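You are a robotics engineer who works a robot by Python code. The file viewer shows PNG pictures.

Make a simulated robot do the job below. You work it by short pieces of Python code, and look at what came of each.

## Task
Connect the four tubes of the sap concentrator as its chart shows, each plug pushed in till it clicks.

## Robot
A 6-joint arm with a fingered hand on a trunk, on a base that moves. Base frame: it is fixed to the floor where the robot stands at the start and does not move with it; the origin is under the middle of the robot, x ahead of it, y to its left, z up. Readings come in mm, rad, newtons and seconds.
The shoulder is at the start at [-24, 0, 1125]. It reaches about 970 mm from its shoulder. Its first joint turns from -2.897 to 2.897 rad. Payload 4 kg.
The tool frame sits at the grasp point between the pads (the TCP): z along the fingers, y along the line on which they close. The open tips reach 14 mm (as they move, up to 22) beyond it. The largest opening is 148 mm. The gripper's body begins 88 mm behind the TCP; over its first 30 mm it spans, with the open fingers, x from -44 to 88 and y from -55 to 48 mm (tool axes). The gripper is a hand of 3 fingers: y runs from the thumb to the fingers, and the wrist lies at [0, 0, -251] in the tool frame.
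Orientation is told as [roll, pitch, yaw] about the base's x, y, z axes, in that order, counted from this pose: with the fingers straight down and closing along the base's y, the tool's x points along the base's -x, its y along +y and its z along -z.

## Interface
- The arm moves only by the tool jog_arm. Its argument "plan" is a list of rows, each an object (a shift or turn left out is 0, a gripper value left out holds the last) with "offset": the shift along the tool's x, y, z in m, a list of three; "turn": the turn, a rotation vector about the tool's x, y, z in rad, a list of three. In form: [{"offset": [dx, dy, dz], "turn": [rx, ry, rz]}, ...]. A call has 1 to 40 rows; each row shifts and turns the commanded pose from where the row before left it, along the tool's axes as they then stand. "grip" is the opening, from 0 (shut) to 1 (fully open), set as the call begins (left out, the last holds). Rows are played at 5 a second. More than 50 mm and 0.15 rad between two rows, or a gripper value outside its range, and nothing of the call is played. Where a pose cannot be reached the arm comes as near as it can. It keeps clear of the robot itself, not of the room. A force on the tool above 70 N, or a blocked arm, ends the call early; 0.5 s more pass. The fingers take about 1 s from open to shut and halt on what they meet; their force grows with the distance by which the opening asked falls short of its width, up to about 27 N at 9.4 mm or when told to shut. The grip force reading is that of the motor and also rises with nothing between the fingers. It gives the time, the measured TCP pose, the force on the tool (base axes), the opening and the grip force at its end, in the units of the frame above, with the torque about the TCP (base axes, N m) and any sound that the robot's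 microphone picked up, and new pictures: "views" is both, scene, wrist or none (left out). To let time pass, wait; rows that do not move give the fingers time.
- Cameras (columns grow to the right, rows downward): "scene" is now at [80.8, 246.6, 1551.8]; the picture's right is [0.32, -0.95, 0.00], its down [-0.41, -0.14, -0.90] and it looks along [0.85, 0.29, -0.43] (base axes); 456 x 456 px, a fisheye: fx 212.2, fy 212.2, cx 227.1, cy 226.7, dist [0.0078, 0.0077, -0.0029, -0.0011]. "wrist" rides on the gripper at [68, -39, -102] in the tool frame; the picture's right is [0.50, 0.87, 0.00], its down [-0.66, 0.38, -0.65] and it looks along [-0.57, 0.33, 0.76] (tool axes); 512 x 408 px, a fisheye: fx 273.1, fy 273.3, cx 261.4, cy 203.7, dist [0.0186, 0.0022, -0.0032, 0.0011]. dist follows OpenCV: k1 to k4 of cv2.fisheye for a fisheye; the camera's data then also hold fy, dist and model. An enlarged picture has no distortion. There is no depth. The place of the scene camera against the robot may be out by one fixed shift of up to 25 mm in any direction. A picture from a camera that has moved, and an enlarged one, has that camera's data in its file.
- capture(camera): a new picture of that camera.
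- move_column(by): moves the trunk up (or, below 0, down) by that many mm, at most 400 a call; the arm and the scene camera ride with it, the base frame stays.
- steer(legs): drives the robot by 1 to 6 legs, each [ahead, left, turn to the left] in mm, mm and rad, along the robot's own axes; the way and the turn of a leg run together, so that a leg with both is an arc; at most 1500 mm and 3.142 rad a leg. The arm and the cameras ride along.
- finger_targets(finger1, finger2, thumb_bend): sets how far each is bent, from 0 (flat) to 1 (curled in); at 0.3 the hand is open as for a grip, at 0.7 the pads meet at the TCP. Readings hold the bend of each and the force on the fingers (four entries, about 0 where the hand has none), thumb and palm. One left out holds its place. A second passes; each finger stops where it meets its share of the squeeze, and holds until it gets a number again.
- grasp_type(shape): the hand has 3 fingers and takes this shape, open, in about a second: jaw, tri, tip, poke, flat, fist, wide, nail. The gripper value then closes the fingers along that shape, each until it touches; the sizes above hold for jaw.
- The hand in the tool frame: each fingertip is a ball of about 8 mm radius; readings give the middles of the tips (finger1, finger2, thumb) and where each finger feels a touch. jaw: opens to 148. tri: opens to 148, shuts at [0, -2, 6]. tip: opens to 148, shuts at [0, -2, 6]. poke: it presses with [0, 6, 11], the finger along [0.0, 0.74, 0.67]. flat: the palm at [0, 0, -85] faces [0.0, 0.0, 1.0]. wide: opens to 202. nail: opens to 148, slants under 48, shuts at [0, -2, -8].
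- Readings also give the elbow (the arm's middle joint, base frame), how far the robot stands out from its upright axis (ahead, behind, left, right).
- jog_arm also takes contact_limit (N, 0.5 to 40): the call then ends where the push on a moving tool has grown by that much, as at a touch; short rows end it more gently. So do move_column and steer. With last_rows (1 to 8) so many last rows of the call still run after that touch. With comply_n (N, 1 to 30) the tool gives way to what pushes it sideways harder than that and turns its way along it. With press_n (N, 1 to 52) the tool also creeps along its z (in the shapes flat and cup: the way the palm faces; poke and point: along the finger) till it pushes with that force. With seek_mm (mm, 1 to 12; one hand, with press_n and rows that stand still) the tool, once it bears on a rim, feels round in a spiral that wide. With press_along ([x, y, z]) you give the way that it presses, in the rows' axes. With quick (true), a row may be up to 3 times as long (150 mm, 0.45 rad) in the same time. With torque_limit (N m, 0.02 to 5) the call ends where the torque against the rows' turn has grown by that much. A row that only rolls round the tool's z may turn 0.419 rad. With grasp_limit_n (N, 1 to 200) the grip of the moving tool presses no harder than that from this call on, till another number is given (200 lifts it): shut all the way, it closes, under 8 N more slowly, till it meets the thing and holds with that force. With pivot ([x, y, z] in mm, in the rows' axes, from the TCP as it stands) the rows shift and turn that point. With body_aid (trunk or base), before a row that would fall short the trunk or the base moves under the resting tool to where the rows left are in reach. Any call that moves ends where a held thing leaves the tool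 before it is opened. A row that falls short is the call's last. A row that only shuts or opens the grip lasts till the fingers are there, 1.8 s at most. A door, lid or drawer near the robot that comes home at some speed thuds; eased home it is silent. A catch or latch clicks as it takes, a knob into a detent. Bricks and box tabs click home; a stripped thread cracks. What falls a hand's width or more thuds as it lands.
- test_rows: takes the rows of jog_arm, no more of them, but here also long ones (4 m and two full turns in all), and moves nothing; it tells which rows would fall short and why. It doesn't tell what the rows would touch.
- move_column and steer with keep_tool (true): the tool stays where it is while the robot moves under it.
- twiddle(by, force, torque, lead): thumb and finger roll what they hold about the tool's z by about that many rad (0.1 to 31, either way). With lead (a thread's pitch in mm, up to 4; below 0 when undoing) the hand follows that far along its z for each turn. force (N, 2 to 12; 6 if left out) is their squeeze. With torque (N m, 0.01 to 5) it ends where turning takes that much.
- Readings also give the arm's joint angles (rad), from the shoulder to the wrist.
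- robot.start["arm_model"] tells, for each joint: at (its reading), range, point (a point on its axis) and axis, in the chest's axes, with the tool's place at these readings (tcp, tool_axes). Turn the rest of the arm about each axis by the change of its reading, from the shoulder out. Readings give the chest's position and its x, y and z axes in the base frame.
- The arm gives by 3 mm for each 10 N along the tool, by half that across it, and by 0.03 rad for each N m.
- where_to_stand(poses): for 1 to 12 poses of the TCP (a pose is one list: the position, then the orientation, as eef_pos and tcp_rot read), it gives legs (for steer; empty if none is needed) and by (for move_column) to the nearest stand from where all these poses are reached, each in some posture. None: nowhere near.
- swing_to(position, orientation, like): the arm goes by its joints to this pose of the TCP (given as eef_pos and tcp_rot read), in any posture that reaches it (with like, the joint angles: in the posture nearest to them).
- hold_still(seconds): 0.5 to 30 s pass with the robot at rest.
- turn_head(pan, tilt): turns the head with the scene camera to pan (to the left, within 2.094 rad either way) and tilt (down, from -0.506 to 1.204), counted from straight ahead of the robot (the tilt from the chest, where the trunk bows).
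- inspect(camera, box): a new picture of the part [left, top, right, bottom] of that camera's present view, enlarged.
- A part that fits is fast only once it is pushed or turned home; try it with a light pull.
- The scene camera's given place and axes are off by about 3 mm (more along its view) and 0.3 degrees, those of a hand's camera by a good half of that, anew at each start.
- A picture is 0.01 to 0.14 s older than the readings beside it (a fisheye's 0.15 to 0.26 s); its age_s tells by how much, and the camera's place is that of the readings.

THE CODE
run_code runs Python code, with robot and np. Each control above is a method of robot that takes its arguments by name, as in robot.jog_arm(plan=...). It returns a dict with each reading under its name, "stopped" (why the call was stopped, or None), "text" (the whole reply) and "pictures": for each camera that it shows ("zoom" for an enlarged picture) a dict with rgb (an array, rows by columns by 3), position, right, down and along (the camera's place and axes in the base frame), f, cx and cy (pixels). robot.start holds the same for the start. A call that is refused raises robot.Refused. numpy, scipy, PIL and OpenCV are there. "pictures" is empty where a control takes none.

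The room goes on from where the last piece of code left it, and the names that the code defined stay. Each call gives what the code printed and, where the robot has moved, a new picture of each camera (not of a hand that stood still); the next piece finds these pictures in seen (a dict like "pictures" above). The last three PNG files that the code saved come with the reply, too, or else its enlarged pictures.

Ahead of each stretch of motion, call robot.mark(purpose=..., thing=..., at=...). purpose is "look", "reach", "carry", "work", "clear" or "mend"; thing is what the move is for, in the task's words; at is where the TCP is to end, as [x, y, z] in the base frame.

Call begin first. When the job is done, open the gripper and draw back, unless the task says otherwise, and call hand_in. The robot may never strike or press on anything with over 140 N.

Request:
begin()

```text
The code runs in /workdir/runs/start0.
clock: 0.0
eef_pos: [228.0, 260.5, 1318.9]
tcp_rot: [-0.001, 0.0, 0.0]
wrist_force: [-0.5, -0.2, 1.0]
moment: [0.02, -0.02, -0.02]
finger_gap: 148.1
grip_force: 0.1
shape: jaw
bend: [0.3, 0.3, 0.3]
finger forces: [0.0, 0.1, 0.0, 0.0, 0.0, 0.1]
fingertips: [[71.2, 41.7, 6.1], [-70.9, 40.9, 6.0], [0.2, -82.0, 6.2]]
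joint angles: [-0.935, -0.131, 0.0, 1.529, -0.108, 1.665, -0.649]
elbow: [19.7, -9.5, 1500.5]
trunk travel left (down, up): [-275.0, 42.0]
robot x, y, heading: [-1.8, -3.3, 0.001]
stands out: [310.0, 278.0, 352.0, 260.0]
chest position: [-54.6, 0.4, 1129.6]
chest axes: [[0.9912, 0.0, -0.1322], [0.0, 1.0, 0.0], [0.1322, 0.0, 0.9912]]
head pan, tilt: [0.325, 0.447]
at 0 s; pictures: scene, wrist
```

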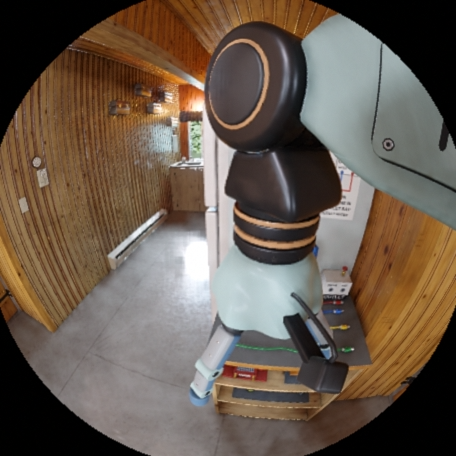

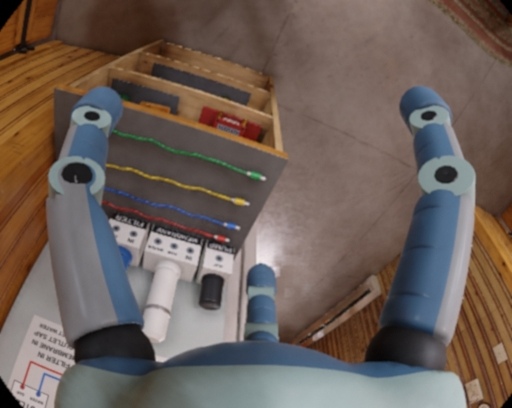

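```python
import json
for k,v in robot.start.items():
    if k not in('pictures','text'): print(k, v)
for c,p in robot.start['pictures'].items():
    print(c,{k:v for k,v in p.items() if k!='rgb'})
r=robot.inspect(camera='wrist',box=[0,90,310,408])
print(r['text'])
r2=robot.inspect(camera='scene',box=[200,130,400,430])
print(r2['text'])
print(r2.keys(), r2['pictures']['zoom']['rgb'].shape)
```

```text
stopped None
clock 0.0
eef_pos [228.0, 260.5, 1318.9]
tcp_rot [-0.001, 0.0, 0.0]
wrist_force [-0.5, -0.2, 1.0]
moment [0.02, -0.02, -0.02]
finger_gap 148.1
grip_force 0.1
shape jaw
bend [0.3, 0.3, 0.3]
finger forces [0.0, 0.1, 0.0, 0.0, 0.0, 0.1]
fingertips [[71.2, 41.7, 6.1], [-70.9, 40.9, 6.0], [0.2, -82.0, 6.2]]
joint angles [-0.935, -0.131, 0.0, 1.529, -0.108, 1.665, -0.649]
elbow [19.7, -9.5, 1500.5]
trunk travel left (down, up) [-275.0, 42.0]
robot x, y, heading [-1.8, -3.3, 0.001]
stands out [310.0, 278.0, 352.0, 260.0]
chest position [-54.6, 0.4, 1129.6]
chest axes [[0.9912, 0.0, -0.1322], [0.0, 1.0, 0.0], [0.1322, 0.0, 0.9912]]
head pan, tilt [0.325, 0.447]
arm_model {'at': [-0.93637, -0.13142, 0.0, 1.52873, -0.10751, 1.66435, -0.64856], 'range': [[-2.86234, 2.86234], [-1.46608, 2.05949], [0.0, 0.0], [0.03491, 2.56563], [-2.86234, 2.86234], [-2.00713, 2.00713], [-3.00197, 3.00197]], 'point': [[30.0, 0.0, -167.5], [30.0, 0.0, 0.0], [21.3, -11.8, 111.4], [23.3, -9.1, 376.2], [84.0, 73.3, 432.7], [221.2, 259.8, 473.2], [230.5, 259.8, 403.9]], 'axis': [[0.0, 0.0, -1.0], [-0.8054, 0.5927, 0.0], [0.0, 0.0, 0.0], [-0.8054, 0.5927, 0.0], [0.5838, 0.7933, 0.1726], [-0.7898, 0.6042, -0.1057], [0.1328, 0.0001, -0.9911]], 'slides': [False, False, False, False, False, False, False], 'tcp': [254.4, 259.8, 224.8], 'tool_axes': [[-0.9911, 0.0003, -0.1328], [0.0003, 1.0, 0.0001],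 [0.1328, 0.0001, -0.9911]]}
scene {'position': array([  80.8,  246.6, 1551.8]), 'right': array([ 0.3196, -0.9475,  0.    ]), 'down': array([-0.41  , -0.1383, -0.9016]), 'along': array([ 0.8543,  0.2882, -0.4326]), 'f': 212.2, 'cx': 227.1, 'cy': 226.7, 'fy': 212.2, 'dist': array([ 0.0078,  0.0077, -0.0029, -0.0011]), 'model': 'fisheye', 'age_s': 0.243}
wrist {'position': array([ 160.2,  221.5, 1421.1]), 'right': array([-0.5006,  0.8657, -0.0021]), 'down': array([0.6541, 0.3799, 0.6541]), 'along': array([ 0.567 ,  0.3261, -0.7564]), 'f': 273.1, 'cx': 261.4, 'cy': 203.7, 'fy': 273.3, 'dist': array([ 0.0186,  0.0022, -0.0032,  0.0011]), 'model': 'fisheye', 'age_s': 0.197}
0.67 times; it has an f, cx and cy of its own
0.77 times; it has an f, cx and cy of its own
dict_keys(['stopped', 'text', '0.77 times; it has an f, cx and cy of its own', 'pictures']) (456, 456, 3)
at 0 s; pictures: 002_zoom.png, 003_zoom.png
```

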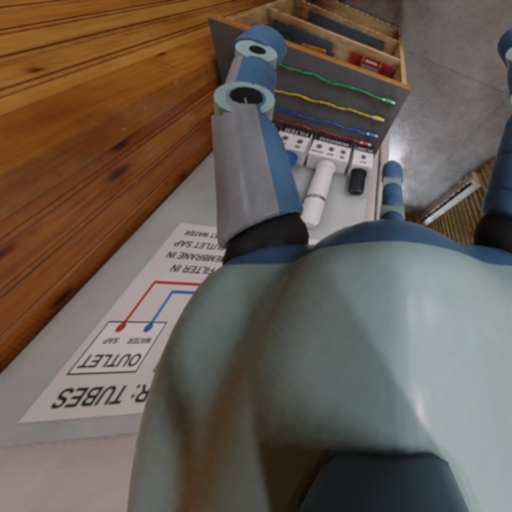

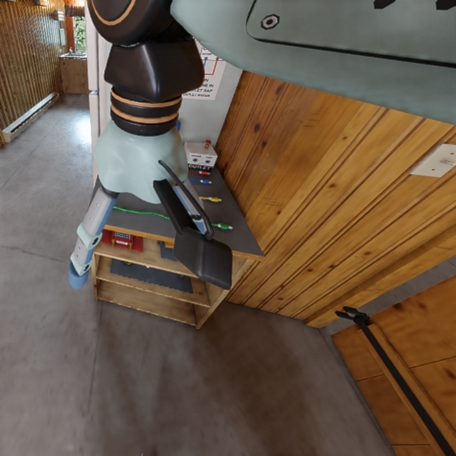

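```python
from PIL import Image
import cv2
def zoom(cam,box,name=None,scale=2):
    r=robot.inspect(camera=cam,box=box); p=r['pictures']['zoom']
    if name:
        im=Image.fromarray(p['rgb']); im=im.resize((int(im.width*scale),int(im.height*scale)),Image.LANCZOS); im.save(name)
    return p
w1=zoom('wrist',[90,110,290,350],'a.png')
s1=zoom('scene',[300,240,380,380],'b.png')
s2=zoom('scene',[205,300,345,430],'c.png')
print({k:v for k,v in w1.items() if k!='rgb'})
```

```text
{'position': array([ 160.2,  221.5, 1421.1]), 'right': array([-0.5006,  0.8657, -0.0021]), 'down': array([0.6541, 0.3799, 0.6541]), 'along': array([ 0.567 ,  0.3261, -0.7564]), 'f': 466.1, 'cx': 416.8, 'cy': 191.1, 'age_s': 0.197}
at 0 s; pictures: a.png, b.png, c.png
```

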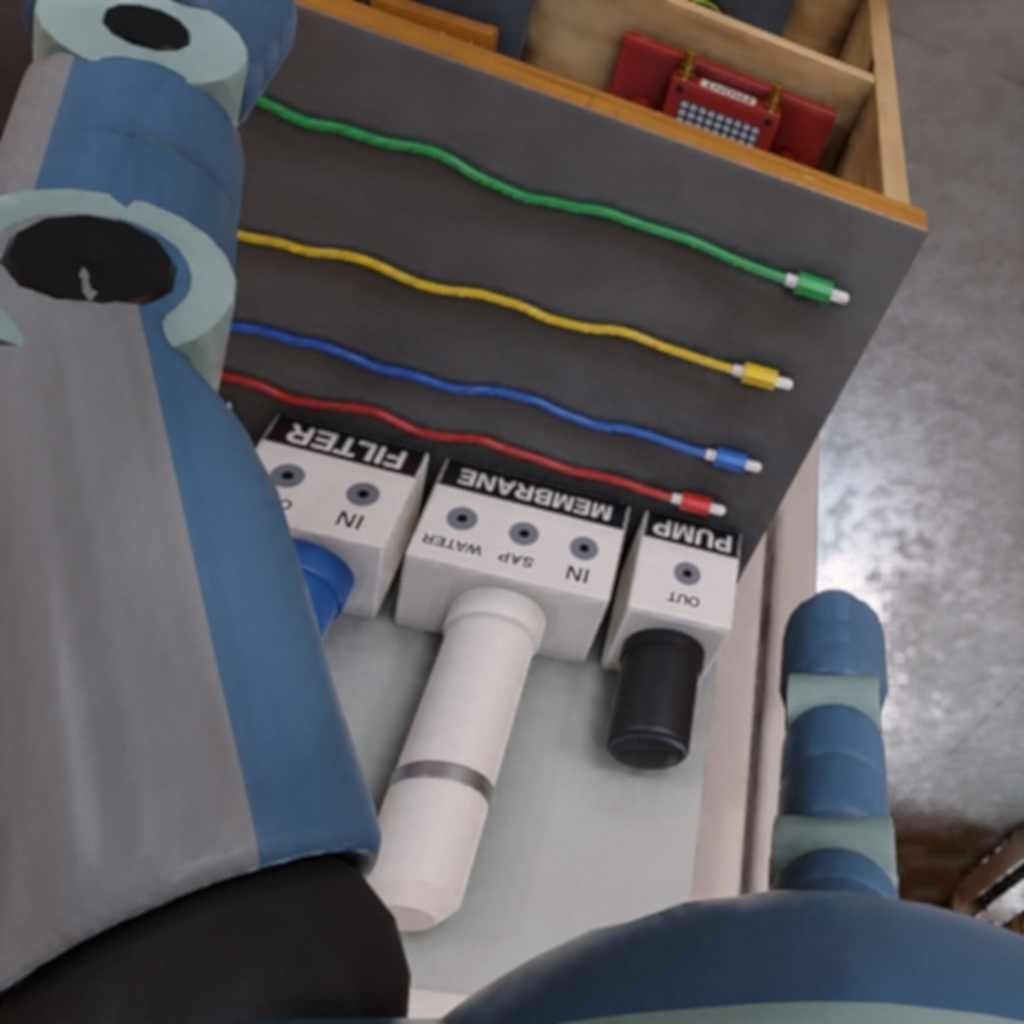

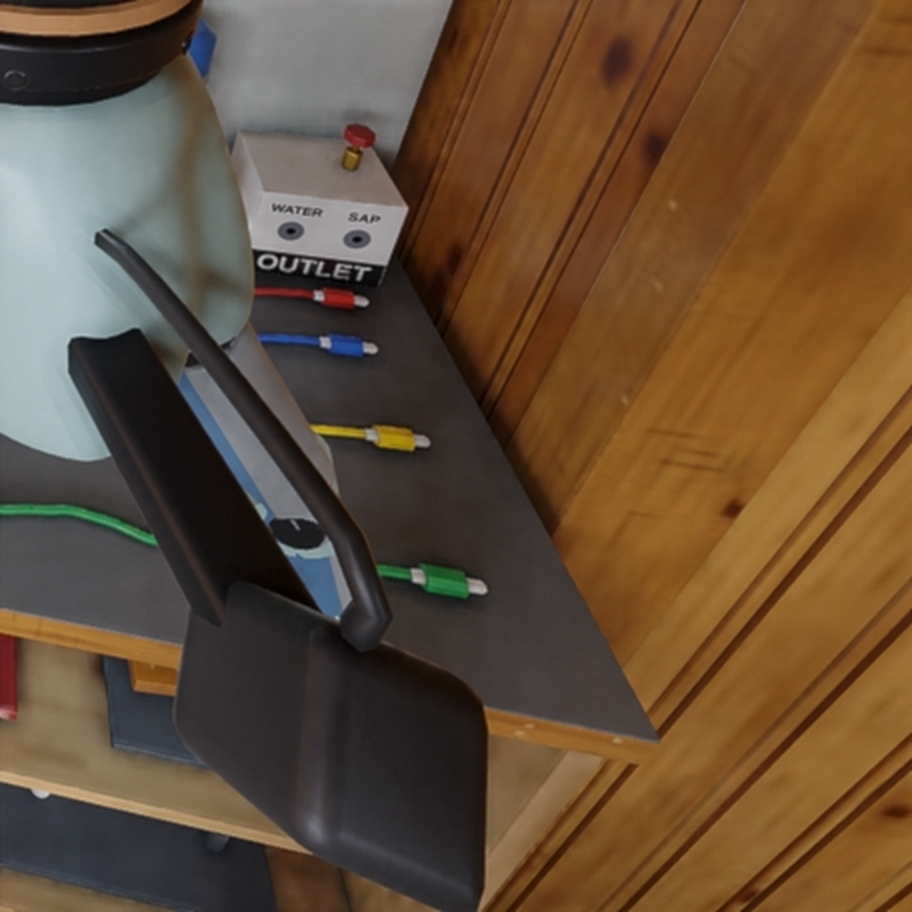

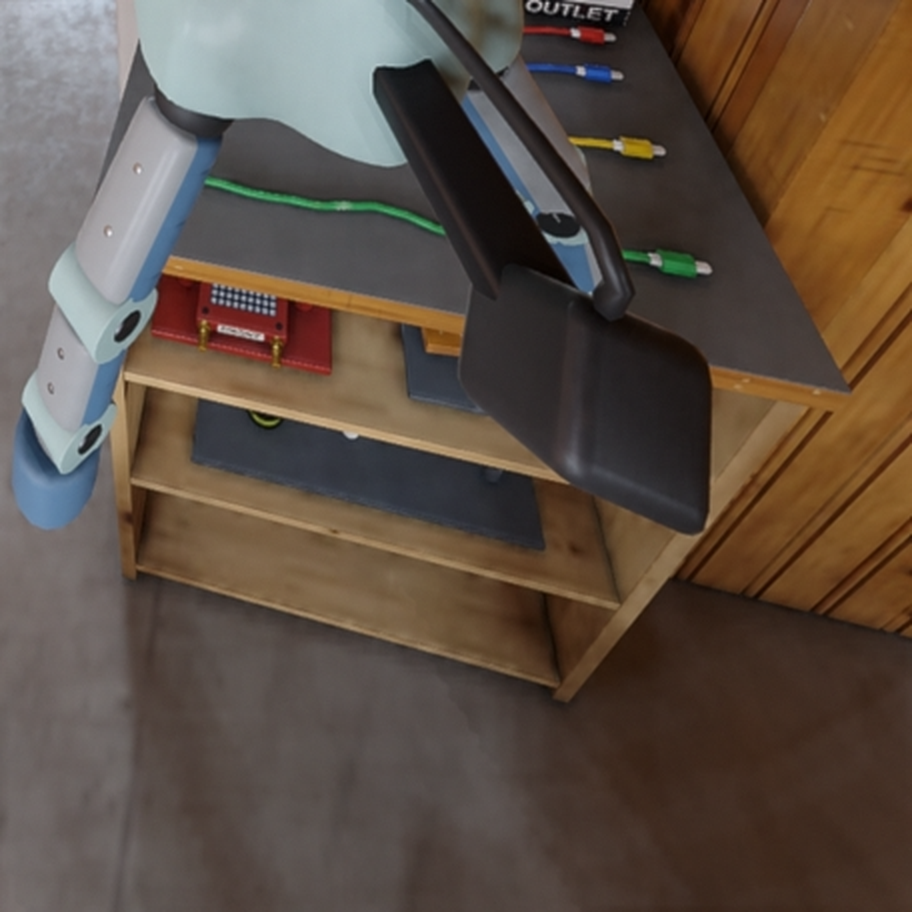

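```python
def ray(p,u,v):
    if 'dist' in p and p.get('model')=='fisheye':
        K=np.array([[p['f'],0,p['cx']],[0,p['fy'],p['cy']],[0,0,1.]])
        x=(u-p['cx'])/p['f']; y=(v-p['cy'])/p['fy']; td=np.hypot(x,y); k=p['dist']; t=td
        for _ in range(20):
            t=td/(1+k[0]*t**2+k[1]*t**4+k[2]*t**6+k[3]*t**8)
        d=np.array([np.sin(t)*x/max(td,1e-9),np.sin(t)*y/max(td,1e-9),np.cos(t)])
    else:
        d=np.array([(u-p['cx'])/p['f'],(v-p['cy'])/p['f'],1.])
    w=d[0]*np.array(p['right'])+d[1]*np.array(p['down'])+d[2]*np.array(p['along'])
    return np.array(p['position'],float), w/np.linalg.norm(w)
def proj(p,X):
    d=np.array(X,float)-p['position']; x,y,z=d@p['right'],d@p['down'],d@p['along']
    if p.get('model')=='fisheye':
        r=np.hypot(x,y); t=np.arctan2(r,z); k=p['dist']; td=t*(1+k[0]*t**2+k[1]*t**4+k[2]*t**6+k[3]*t**8)
        return np.array([p['cx']+p['f']*td*x/r,p['cy']+p['fy']*td*y/r])
    return np.array([p['cx']+p['f']*x/z,p['cy']+p['f']*y/z])
def tri(rays):
    A=np.zeros((3,3));b=np.zeros(3)
    for o,d in rays:
        M=np.eye(3)-np.outer(d,d);A+=M;b+=M@o
    X=np.linalg.solve(A,b)
    return X,[np.linalg.norm(np.cross(X-o,d)) for o,d in rays]
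def onplane(r,ax,val):
    o,d=r; return o+d*(val-o[ax])/d[ax]
def R2(p,u,v,s=2): return ray(p,(u+0.5)/s-0.5,(v+0.5)/s-0.5)
np.set_printoptions(precision=1,suppress=True)
w0=robot.start['pictures']['wrist']; s0=robot.start['pictures']['scene']
print(tri([R2(s1,658,741),ray(w0,53,88)]))
print(tri([R2(s2,240,298),R2(w1,720,120)]))
print(tri([R2(s2,332,375),R2(w1,628,30)]))
print(tri([R2(s2,277,365),R2(w1,692,50)]))
w2=zoom('wrist',[0,300,110,408],'a.png')
s3=zoom('scene',[300,140,400,240],'b.png')
```

```text
(array([ 573.2, -229.2,  761.9]), [np.float64(1.6820983062443926), np.float64(1.6820983062445145)])
(array([529.4, 315.5, 638.9]), [np.float64(0.018482130737081076), np.float64(0.018482130737228816)])
(array([440.3, 213.8, 759.6]), [np.float64(3.6262837046861582), np.float64(3.626283704686045)])
(array([460.6, 263.6, 690.5]), [np.float64(2.281810830766637), np.float64(2.281810830766694)])
at 0 s; pictures: a.png, b.png
```

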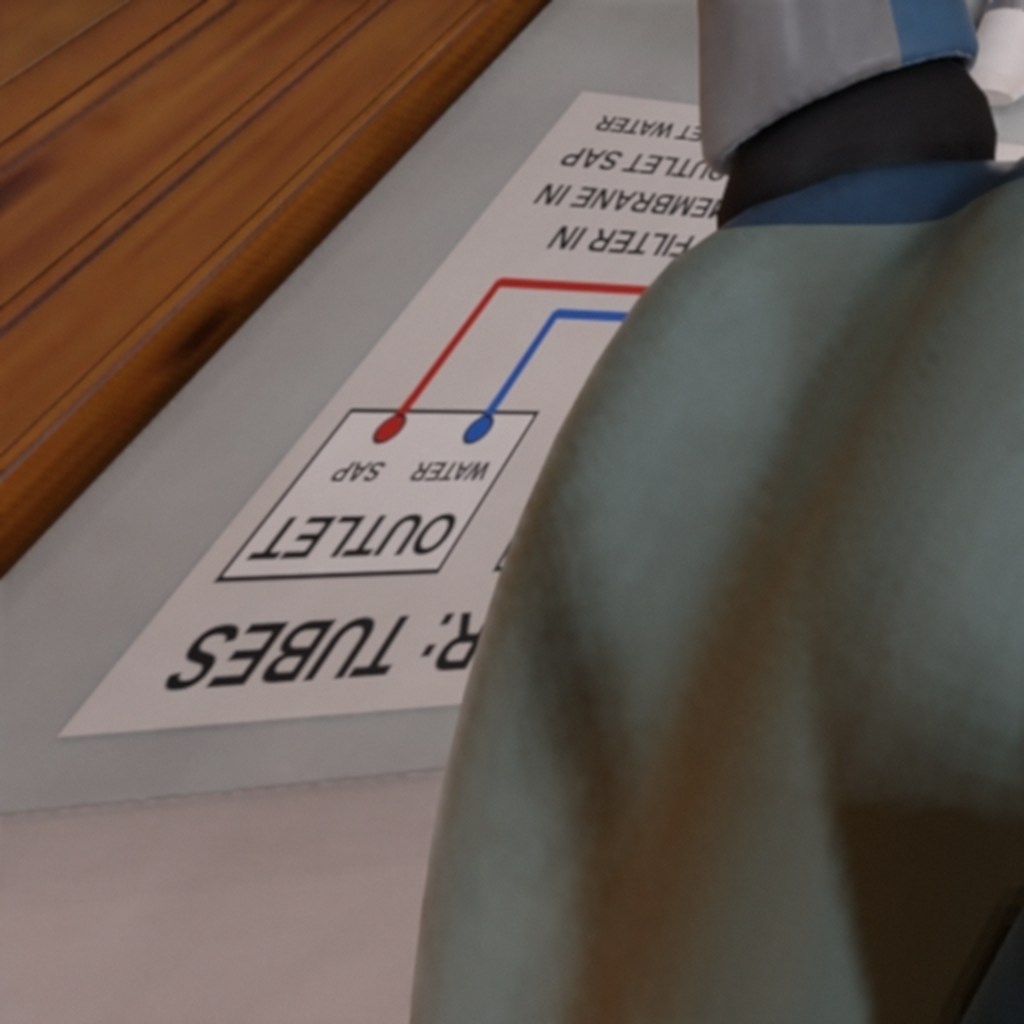

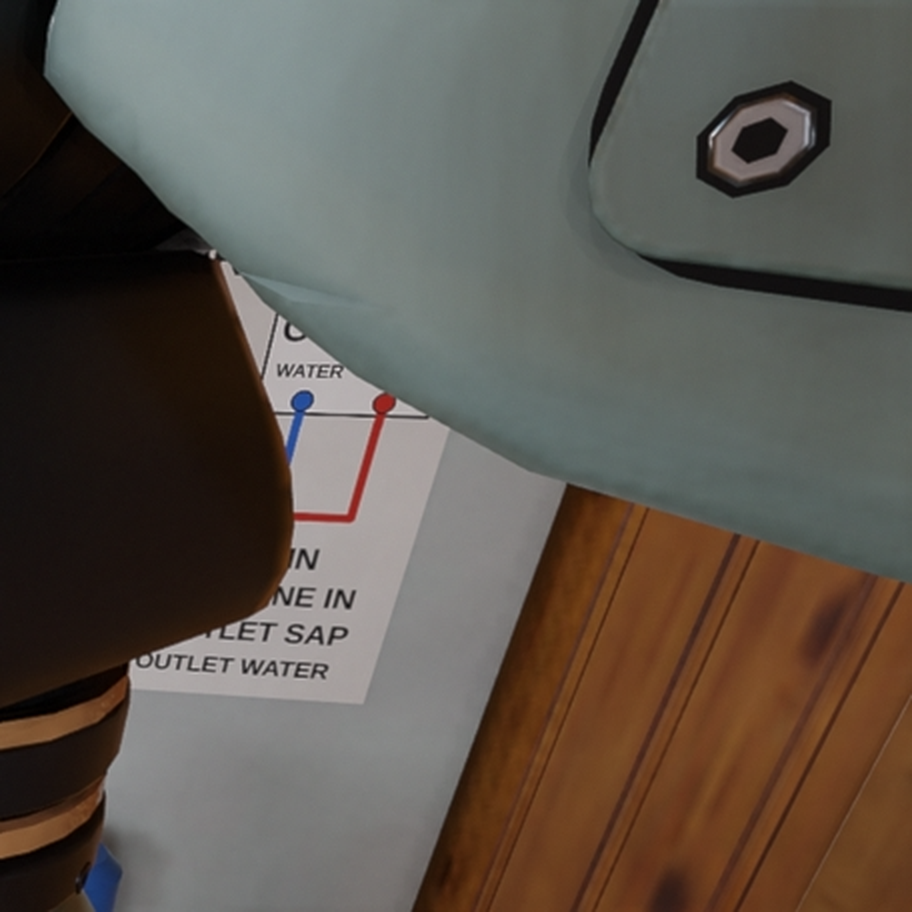

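```python
for zt in (762,800,850):
    print('zt',zt)
    print('corner L',onplane(R2(w1,925,232),2,zt), 'corner R',onplane(R2(s1,658,741),2,zt),onplane(ray(w0,53,88),2,zt))
    for n,(u,v) in dict(g=(815,288),y=(760,377),b=(730,460),r=(697,504)).items(): print(n,onplane(R2(w1,u,v),2,zt+8))
    for n,(u,v) in dict(g=(444,581),y=(394,438),b=(346,345),r=(339,298)).items(): print(n,onplane(R2(s1,u,v),2,zt+8))
    print('box',onplane(R2(s1,381,286),2,zt),onplane(R2(w1,652,512),2,zt),onplane(R2(w1,447,460),2,zt))
print(tri([R2(s3,384,404),R2(w2,389,428)]),tri([R2(s3,302,401),R2(w2,478,429)]),tri([R2(s3,364,703),R2(w2,583,92)]))
```

```text
zt 762
corner L [475.4 488.3 762. ] corner R [ 571.1 -228.7  762. ] [ 575.1 -229.5  762. ]
g [564.4 435.  770. ]
y [676.5 439.9 770. ]
b [788.3 463.5 770. ]
r [864.4 462.4 770. ]
g [ 637.8 -109.9  770. ]
y [ 766.3 -102.   770. ]
b [868.9 -79.6 770. ]
r [936.4 -84.8 770. ]
box [ 980.2 -137.7  762. ] [908.7 429.2 762. ] [939.4 219.7 762. ]
zt 800
corner L [457.3 472.9 800. ] corner R [ 547.5 -205.9  800. ] [ 551.2 -203.5  800. ]
g [540.8 422.5 808. ]
y [646.3 427.1 808. ]
b [751.7 449.4 808. ]
r [823.3 448.3 808. ]
g [610.7 -92.6 808. ]
y [733. -85. 808.]
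b [830.6 -63.8 808. ]
r [894.8 -68.7 808. ]
box [ 936.9 -119.2  800. ] [865.6 417.3 800. ] [894.5 219.8 800. ]
zt 850
corner L [433.3 452.7 850. ] corner R [ 516.5 -175.8  850. ] [ 519.7 -169.3  850. ]
g [509.8 406.1 858. ]
y [606.7 410.3 858. ]
b [703.4 430.8 858. ]
r [769.3 429.8 858. ]
g [575.1 -69.8 858. ]
y [689.2 -62.7 858. ]
b [780.2 -42.9 858. ]
r [840.1 -47.5 858. ]
box [880.  -94.9 850. ] [808.8 401.5 850. ] [835.4 220.  850. ]
(array([1011.3,   -0.7, 1416.6]), [np.float64(2.727068004636908), np.float64(2.727068004636915)]) (array([1004.4,   49. , 1416.9]), [np.float64(2.6817009978711157), np.float64(2.6817009978711384)]) (array([1017.4,  -43.1, 1203.7]), [np.float64(3.8567773526656466), np.float64(3.856777352665824)])
at 0 s; pictures: none, as the robot has not moved
```

```python
from scipy.spatial.transform import Rotation as Rot
R0=np.diag([-1.,1,-1])
def rpy2R(rpy): return Rot.from_euler('xyz',rpy).as_matrix()@R0
def R2rpy(R): return Rot.from_matrix(R@R0).as_euler('xyz')
TH=0.134
def B(u,v,z): return np.array([u*np.cos(TH)-v*np.sin(TH),u*np.sin(TH)+v*np.cos(TH),z])
def UV(X): return np.array([X[0]*np.cos(TH)+X[1]*np.sin(TH),-X[0]*np.sin(TH)+X[1]*np.cos(TH),X[2]])
t=-0.45
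poses=[list(B(935,255,820))+[0,t,TH],list(B(935,-215,820))+[0,t,TH],list(B(617,356,770))+[0,t,TH+1.57],list(B(617,-194,770))+[0,t,TH-1.57],
 list(B(843,354,770))+[0,t,TH+1.57],list(B(850,-195,770))+[0,t,TH-1.57]]
poses=[[float(x) for x in p] for p in poses]
print(robot.where_to_stand(poses=poses)['text'])
print(robot.where_to_stand(poses=poses[:4])['text'])
poses2=poses+[[float(x) for x in list(B(918,342,770))+[0,t,TH+1.57]],[float(x) for x in list(B(918,-209,770))+[0,t,TH-1.57]]]
print(robot.where_to_stand(poses=poses2)['text'])
print(onplane(R2(s2,690,580),2,0),onplane(R2(s2,912,635),2,0),onplane(R2(s2,563,700),2,0),onplane(R2(s2,124,577),2,0))
for z in [(562,700),(124,577)]: print(UV(onplane(R2(s2,*z),2,0)))
```

```text
legs: None
by: None
legs: None
by: None
legs: None
by: None
[ 700.4 -352.1    0. ] [ 740.8 -632.6    0. ] [ 522.3 -157.2    0. ] [435.9 441.3   0. ]
[ 496.4 -224.3    0. ]
[491.  379.1   0. ]
at 0 s; pictures: scene, wrist
```

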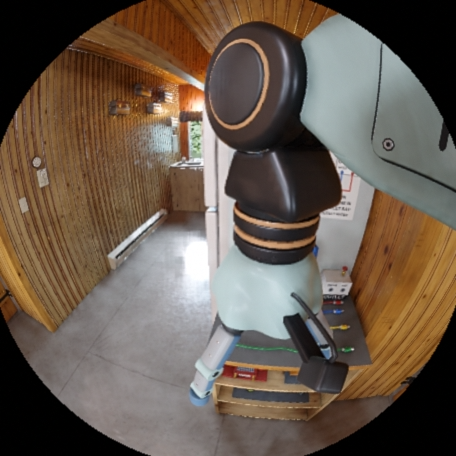

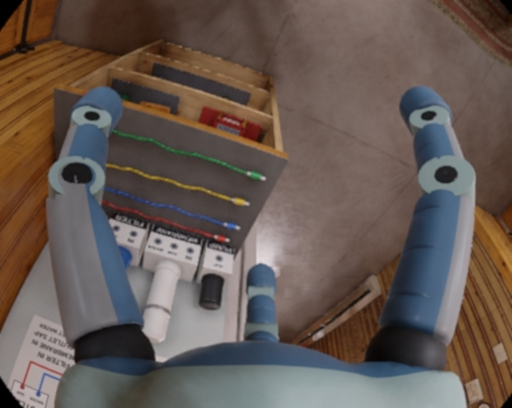

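```python
AM=robot.start['arm_model']
q0=np.array(AM['at']); PT=np.array(AM['point']); AX=np.array(AM['axis']); RNG=np.array(AM['range'])
print(np.round(AM['tool_axes'],3))
def fk(q,chest_p,chest_ax):
    R=np.eye(3); t_=np.zeros(3); pts=[]
    for i in range(7):
        pts.append(R@PT[i]+t_)
        if i==2: continue
        Ri=Rot.from_rotvec(AX[i]/np.linalg.norm(AX[i])*(q[i]-q0[i])).as_matrix()
        t_=R@(PT[i]-Ri@PT[i])+t_; R=R@Ri
    C=np.array(chest_ax).T
    p=C@(R@np.array(AM['tcp'])+t_)+chest_p
    Rt=C@R@np.array(AM['tool_axes']).T
    return p,Rt,[C@x+chest_p for x in pts]
st=robot.start
print(fk(st['joint angles'],np.array(st['chest position']),st['chest axes']))
zt=850
for n,(u,v) in dict(g=(815,288),y=(760,377),b=(730,460),r=(697,504)).items(): print(n,UV(onplane(R2(w1,u,v),2,zt+8)))
for n,(u,v) in dict(g=(444,581),y=(394,438),b=(346,345),r=(339,298)).items(): print(n,UV(onplane(R2(s1,u,v),2,zt+8)))
print('box',[UV(x) for x in (onplane(R2(s1,381,286),2,zt),onplane(R2(w1,652,512),2,zt),onplane(R2(w1,447,460),2,zt))])
def P(u,v,z,pitch,yaw,roll=0): return [float(x) for x in list(B(u,v,z))+[roll,pitch,yaw+TH]]
for ps in ([P(840,240,905,t,0)],[P(840,-160,905,t,0)],[P(560,334,860,t,1.57)],[P(560,-146,860,t,-1.57)],[P(820,320,860,t,1.57)],[P(820,-160,860,t,-1.57)],
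  [P(840,240,905,t,0),P(840,-160,905,t,0),P(560,334,860,t,1.57),P(560,-146,860,t,-1.57),P(820,320,860,t,1.57),P(820,-160,860,t,-1.57)]):
    print(robot.where_to_stand(poses=ps)['text'].replace('\n',' '))
```

```text
[[-1.   0.  -0.1]
 [ 0.   1.   0. ]
 [ 0.1  0.  -1. ]]
(array([ 227.6,  259.7, 1318.5]), array([[-1.,  0.,  0.],
       [ 0.,  1., -0.],
       [-0., -0., -1.]]), [array([-47. ,   0.4, 959.6]), array([ -24.9,    0.4, 1125.6]), array([ -18.7,  -11.4, 1237.2]), array([  18.3,   -8.6, 1499.4]), array([  86.1,   73.8, 1547.3]), array([ 227.7,  260.1, 1569.1]), array([ 227.7,  260. , 1499.2])])
g [559.5 334.4 858. ]
y [656.1 325.6 858. ]
b [754.7 333.  858. ]
r [819.8 323.2 858. ]
g [ 560.6 -146.   858. ]
y [ 674.6 -154.2  858. ]
b [ 767.5 -146.8  858. ]
r [ 826.2 -159.3  858. ]
box [array([ 859.4, -211.6,  850. ]), array([855.2, 289.9, 850. ]), array([857.3, 106.4, 850. ])]
legs: [[150.0, 225.0, 0.0]] by: 0.0
legs: [[225.0, -75.0, 0.0]] by: 0.0
legs: [[75.0, 0.0, 0.0]] by: 0.0
legs: [] by: 0.0
legs: [[450.0, 750.0, 0.0]] by: 0.0
legs: [[225.0, -75.0, 0.0]] by: 0.0
legs: [[150.0, 150.0, 0.0], [0.0, 0.0, 1.047]] by: 0.0
at 0 s; pictures: scene, wrist
```

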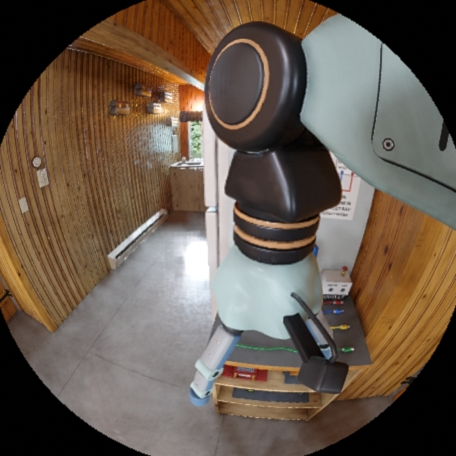

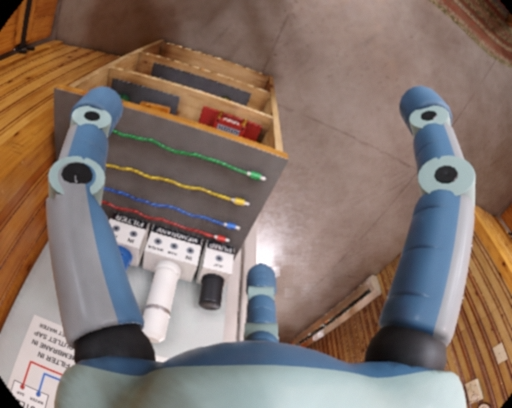

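```python
from scipy.optimize import least_squares
def ik(p,R,cp,ca,qi):
    idx=[0,1,3,4,5,6]
    def f(x):
        q=np.zeros(7);q[idx]=x
        pp,RR,_=fk(q,cp,ca)
        return np.r_[(pp-p)/100,Rot.from_matrix(RR@R.T).as_rotvec()*3]
    s=least_squares(f,np.clip(np.array(qi)[idx],RNG[idx,0]+1e-3,RNG[idx,1]-1e-3),bounds=(RNG[idx,0],RNG[idx,1]))
    q=np.zeros(7);q[idx]=s.x
    return q,np.linalg.norm(s.fun)
def chest_at(u,v):
    Rz=Rot.from_euler('z',TH).as_matrix()
    cp=Rz@np.array([-53,3.,1129.6])+B(u,v,0); ca=(Rz@np.array(st['chest axes']).T).T
    return cp,ca
np.set_printoptions(precision=2,suppress=True)
for su,sv in((170,80),):
    cp,ca=chest_at(su,sv)
    for ps in [P(600,80,1100,t,0),P(840,240,905,t,0),P(840,-160,905,t,0),P(560,334,860,t,1.57),P(560,-146,860,t,-1.57),P(820,320,860,t,1.57),P(820,-160,860,t,-1.57),P(760,320,860,t,1.57),P(760,-160,860,t,-1.57)]:
        q,e=ik(np.array(ps[:3]),rpy2R(ps[3:]),cp,ca,[0,0.6,0,1.2,0,1,0])
        print(UV(ps[:3]),round(ps[5]-TH,2),q,round(e,3),UV(fk(q,cp,ca)[2][3]))
```

```text
[ 600.   80. 1100.] 0.0 [ 0.01 -0.12  0.    2.19  0.01  0.49 -1.59] 0.0 [ 189.99   83.06 1499.5 ]
[840. 240. 905.] 0.0 [-0.27  0.78  0.    1.37 -0.34  0.45 -1.04] 0.0 [ 455.66  158.91 1326.76]
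[ 840. -160.  905.] 0.0 [ 0.4   0.85  0.    1.23  0.42  0.56 -2.27] 0.0 [ 456.22  -35.95 1303.74]
[560. 334. 860.] 1.57 [-0.33  0.57  0.    2.05 -2.11 -0.45 -0.62] 0.0 [ 404.32  158.58 1389.43]
[ 560. -146.  860.] -1.57 [ 0.28  0.56  0.    2.08 -1.03  0.47  0.68] 0.0 [ 405.01   19.13 1391.83]
[820. 320. 860.] 1.57 [-0.19  1.09  0.    0.86 -2.65 -1.03 -0.06] 0.0 [ 505.25  148.37 1219.66]
[ 820. -160.  860.] -1.57 [ 0.2   1.09  0.    0.85 -0.49  1.03  0.05] 0.0 [ 505.15   14.63 1217.89]
[760. 320. 860.] 1.57 [-0.21  0.9   0.    1.26 -2.57 -0.84 -0.18] 0.0 [ 481.69  148.04 1284.46]
[ 760. -160.  860.] -1.57 [ 0.22  0.91  0.    1.25 -0.57  0.84  0.17] 0.0 [ 481.63   14.99 1283.34]
at 0 s; pictures: none, as the robot has not moved
```

```python
from scipy.spatial.transform import Slerp
last=dict(robot.start)
def cur():
    return np.array(last['eef_pos'],float), rpy2R(last['tcp_rot'])
def upd(r,show=True):
    global last
    last=r
    if show:
        print({k:r.get(k) for k in ('stopped','clock','eef_pos','tcp_rot','wrist_force','moment','finger_gap','grip_force','bend','finger forces','fingertips','joint angles') if k in r})
        ex=[l for l in r['text'].split('\n') if l.split(':')[0] not in robot.start]
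        if ex: print('   >>',ex)
    return r
def rows_from(poses,p0=None,Ra=None):
    if p0 is None: p0,Ra=cur()
    rows=[]
    for p,R in poses:
        rows.append(dict(offset=[float(x) for x in Ra.T@(p-p0)/1000],turn=[float(x) for x in Rot.from_matrix(Ra.T@R).as_rotvec()]))
        p0,Ra=p,R
    return rows
def path(wps,step=40.,astep=0.12,blend=25.,ease=True,start=None):
    """smooth path through waypoints [(p,R),...]; corners are rounded within blend mm"""
    p0,Ra=cur() if start is None else start
    W=[(p0,Ra)]+[(np.array(p,float),R) for p,R in wps]
    seg=[max(np.linalg.norm(b[0]-a[0])/step,np.linalg.norm(Rot.from_matrix(a[1].T@b[1]).as_rotvec())/astep,1e-3) for a,b in zip(W,W[1:])]
    S=np.r_[0,np.cumsum(seg)]; sl=Slerp(S,Rot.from_matrix([w[1] for w in W])); PP=np.array([w[0] for w in W])
    lin=lambda s:np.array([np.interp(s,S,PP[:,k]) for k in range(3)])
    T=S[-1]; n=int(np.ceil(T+(1.5 if ease and T>1 else 0)))
    if ease and n>=4:
        w=np.ones(n); w[0]=0.55; w[-1]=0.35; w[-2]=0.75
    else: w=np.ones(max(n,1))
    ss=np.minimum(np.cumsum(w)/w.sum()*T,T); out=[]
    for s in ss:
        h=min(blend/step,s,T-s)
        p=np.mean([lin(x) for x in np.linspace(s-h,s+h,9)],axis=0)
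        out.append((p,sl(s).as_matrix()))
    return out
def go(wps,views='none',step=40.,astep=0.12,blend=25.,ease=True,test=True,show=True,**kw):
    rows=rows_from(path(wps,step,astep,blend,ease))
    if test:
        tr=robot.test_rows(plan=rows); 
        if show: print('test:',tr['text'].replace('\n',' | '))
    return upd(robot.jog_arm(plan=rows,views=views,**kw),show)
tgt=np.array([430.,0,1100]); Rt=rpy2R([0,-0.35,0])
rows=rows_from(path([(tgt,Rt)])); print(len(rows),robot.test_rows(plan=rows)['text'])
robot.mark(purpose='reach',thing='tubes on the bench',at=list(map(float,tgt)))
r=go([(tgt,Rt)],views='both',test=False)
print(r['text'])
```

```text
12 every row is in reach
fingertips at the last pose, as now bent (base frame): [[365.0, 41.0, 1069.0], [498.0, 41.0, 1118.0], [432.0, -82.0, 1094.0]]
{'stopped': None, 'clock': 2.9, 'eef_pos': [427.9, -0.3, 1101.8], 'tcp_rot': [0.006, -0.348, -0.002], 'wrist_force': [-0.5, 0.0, -0.6], 'moment': [0.02, 0.03, -0.02], 'finger_gap': 148.1, 'grip_force': 0.0, 'bend': [0.3, 0.3, 0.3], 'finger forces': [0.0, 0.1, 0.1, 0.1, 0.0, 0.1], 'fingertips': [[71.2, 41.7, 6.1], [-70.9, 40.9, 6.0], [0.2, -82.0, 6.2]], 'joint angles': [0.003, -0.079, 0.0, 2.105, 0.01, 0.635, -1.581]}
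   >> ["joints allow a turn about the tool's z of: [4.538, -1.396]"]
clock: 2.9
eef_pos: [427.9, -0.3, 1101.8]
tcp_rot: [0.006, -0.348, -0.002]
wrist_force: [-0.5, 0.0, -0.6]
moment: [0.02, 0.03, -0.02]
finger_gap: 148.1
grip_force: 0.0
shape: jaw
bend: [0.3, 0.3, 0.3]
finger forces: [0.0, 0.1, 0.1, 0.1, 0.0, 0.1]
fingertips: [[71.2, 41.7, 6.1], [-70.9, 40.9, 6.0], [0.2, -82.0, 6.2]]
joint angles: [0.003, -0.079, 0.0, 2.105, 0.01, 0.635, -1.581]
elbow: [34.1, 4.1, 1495.3]
joints allow a turn about the tool's z of: [4.538, -1.396]
trunk travel left (down, up): [-275.0, 42.0]
robot x, y, heading: [-1.8, -3.3, 0.001]
stands out: [510.0, 278.0, 352.0, 260.0]
chest position: [-54.6, 0.4, 1129.6]
chest axes: [[0.9912, 0.0, -0.1322], [0.0, 1.0, 0.0], [0.1322, 0.0, 0.9912]]
head pan, tilt: [0.325, 0.447]
at 3 s; pictures: scene, wrist
```

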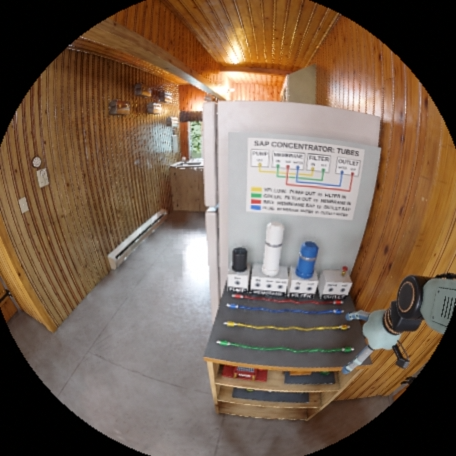

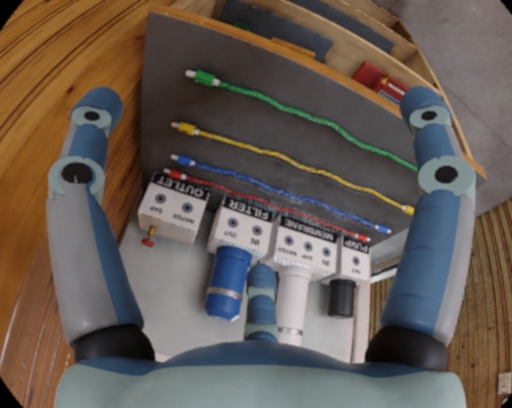

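```python
sA=seen['scene']; wA=seen['wrist']
c1=zoom('scene',[240,118,368,238],'a.png')
sB=zoom('scene',[205,240,365,380],'b.png')
wB=zoom('wrist',[130,130,400,300],'c.png')
```

```text
at 3 s; pictures: a.png, b.png, c.png
```

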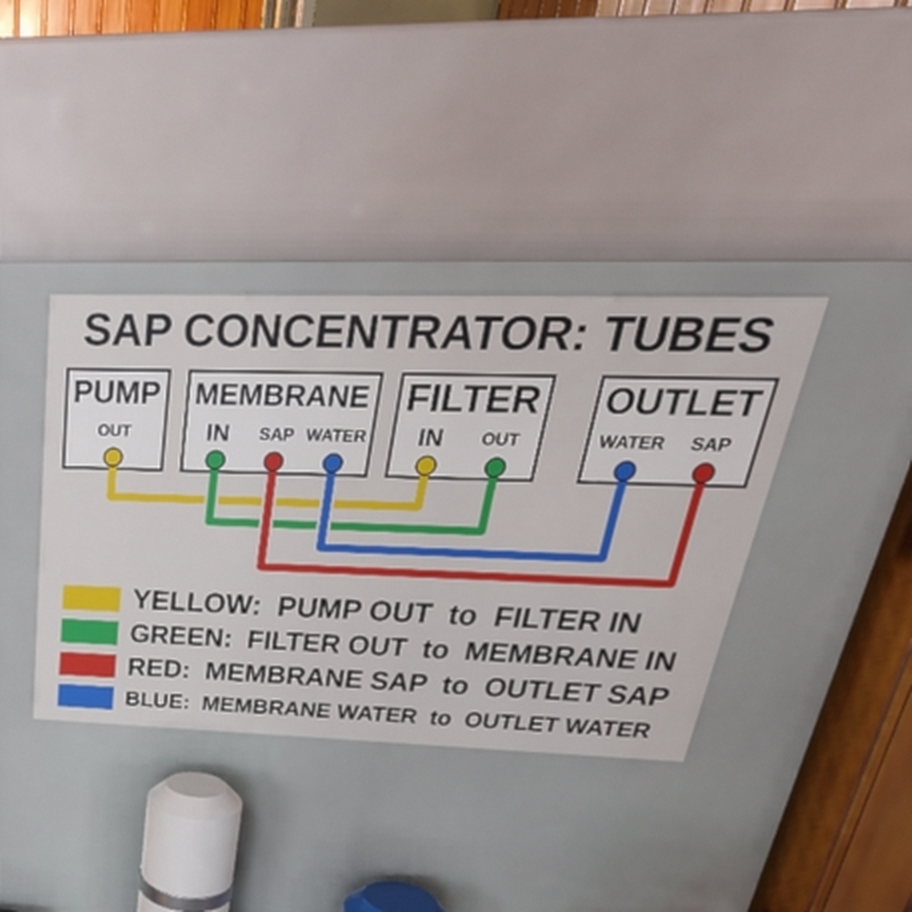

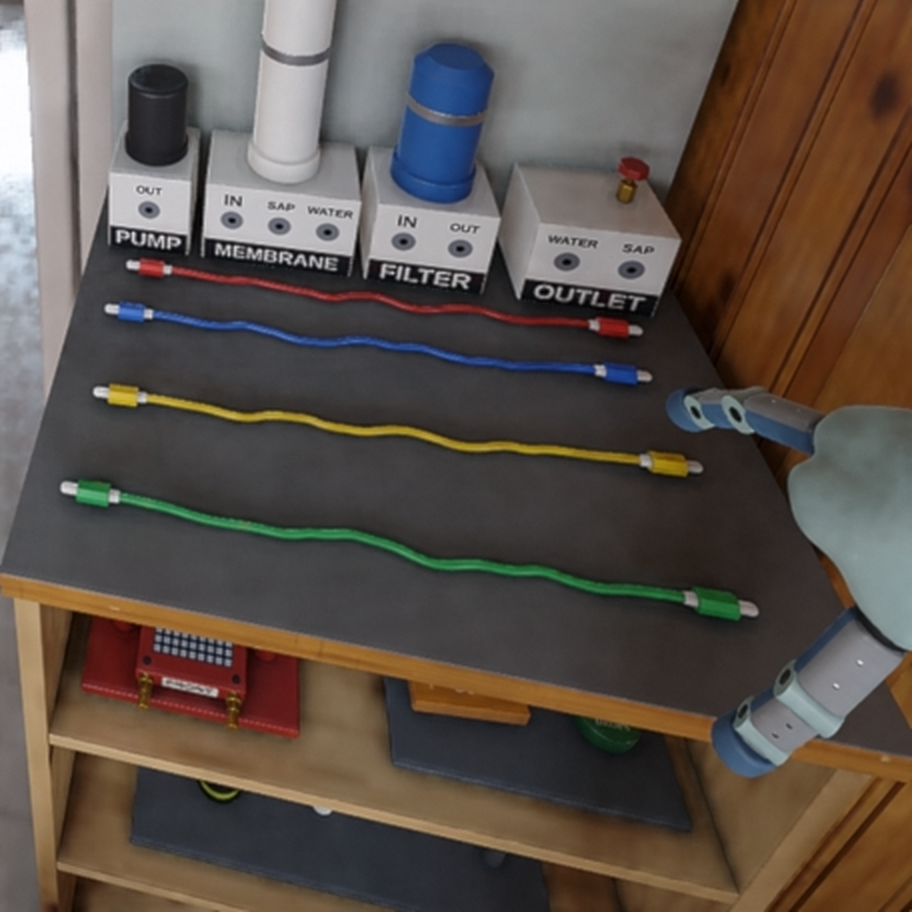

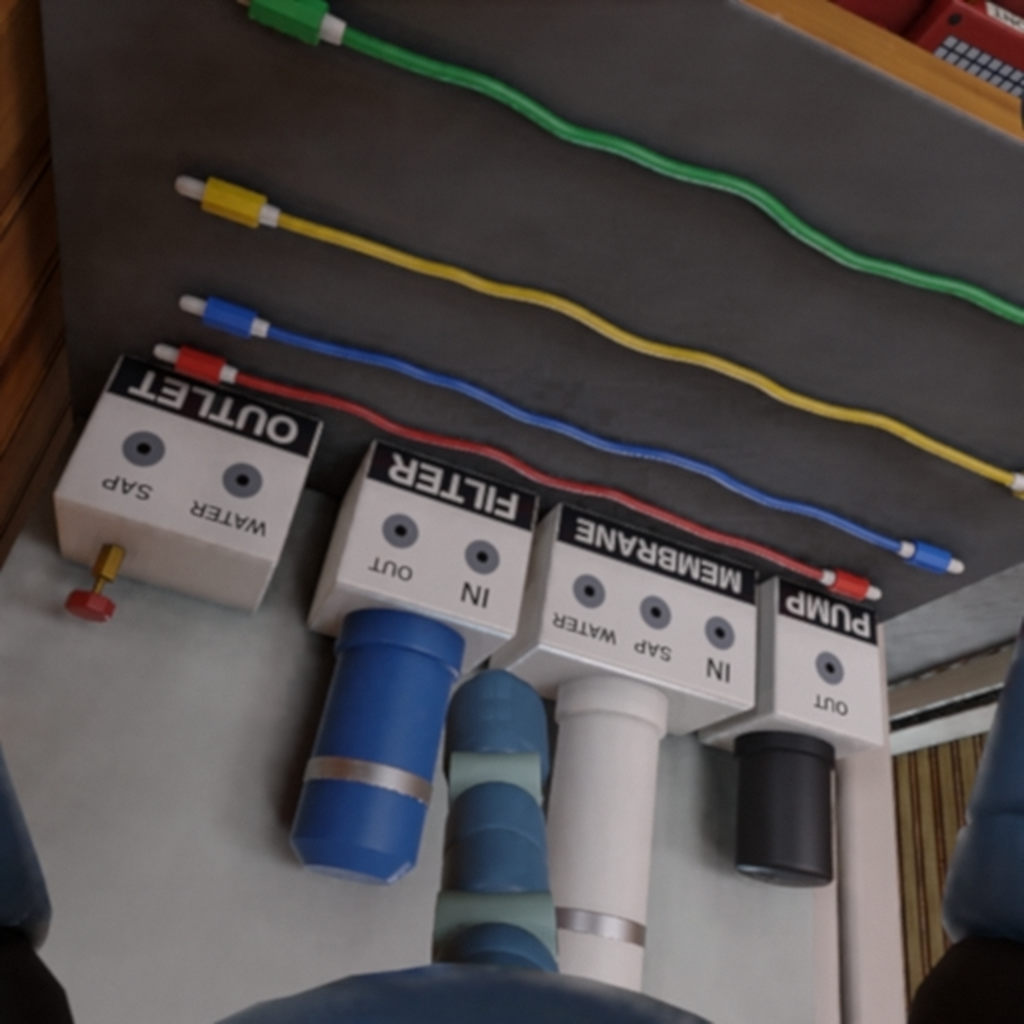

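```python
obsS=dict(PO=(149,210),MI=(231,220),MS=(280,226),MW=(327,232),FI=(403,241),FO=(460,248),OW=(566,262),OS=(631,270))
obsB=dict(PO=(829,667),MI=(720,633),MS=(655,612),MW=(590,592),FI=(482,557),FO=(400,531),OW=(242,481),OS=(143,449))
obs1=dict(PO=(687,573),MI=(584,548),MS=(523,533),MW=(461,517),FI=(362,494),FO=(288,475))
for k in obsS:
    X,e=tri([R2(sB,*obsS[k]),R2(wB,*obsB[k])]); s=f'{k} scene+wB {UV(X)} {np.round(e,1)}'
    if k in obs1:
        X,e=tri([R2(w1,*obs1[k]),R2(wB,*obsB[k])]); s+=f'  w1+wB {UV(X)} {np.round(e,1)}'
    print(s)
for k,a,b,c in [('rL',(697,504),(851,586),(152,268)),('bL',(730,460),(932,557),(131,312))]:
    print(k,UV(tri([R2(w1,*a),R2(wB,*b)])[0]),UV(tri([R2(sB,*c),R2(wB,*b)])[0]))
for k,b,c in [('rR',(200,364),(613,327)),('bR',(229,317),(621,373)),('yR',(234,203),(669,464))]:
    print(k,UV(tri([R2(sB,*c),R2(wB,*b)])[0]))
wg=zoom('wrist',[175,55,235,100],'a.png')
wy=zoom('wrist',[160,110,210,150],'b.png')
ws=zoom('wrist',[135,160,215,230],'c.png')
```

```text
PO scene+wB [840.37 326.72 919.34] [0.3 0.3]  w1+wB [841.04 327.67 918.53] [0.1 0.1]
MI scene+wB [839.72 236.47 920.6 ] [0.5 0.5]  w1+wB [840.76 237.7  919.33] [0.2 0.2]
MS scene+wB [838.07 184.33 921.86] [1.1 1.1]  w1+wB [840.99 186.77 919.18] [0.2 0.2]
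MW scene+wB [837.18 135.15 922.86] [1.1 1.1]  w1+wB [838.25 136.59 920.91] [0.4 0.4]
FI scene+wB [838.18  57.59 922.6 ] [1.6 1.6]  w1+wB [842.23  59.8  918.98] [0.2 0.2]
FO scene+wB [837.47   1.25 923.44] [1.9 1.9]  w1+wB [843.65   3.86 917.9 ] [0.8 0.8]
OW scene+wB [ 835.79 -100.15  924.66] [2. 2.]
OS scene+wB [ 835.64 -160.09  924.96] [2.5 2.5]
rL [806.65 320.61 869.61] [802.19 316.73 872.63]
bL [740.77 330.08 870.45] [739.48 329.48 870.52]
rR [ 804.45 -145.37  876.13]
bR [ 745.23 -133.32  878.54]
yR [ 650.88 -138.76  884.57]
at 3 s; pictures: a.png, b.png, c.png
```

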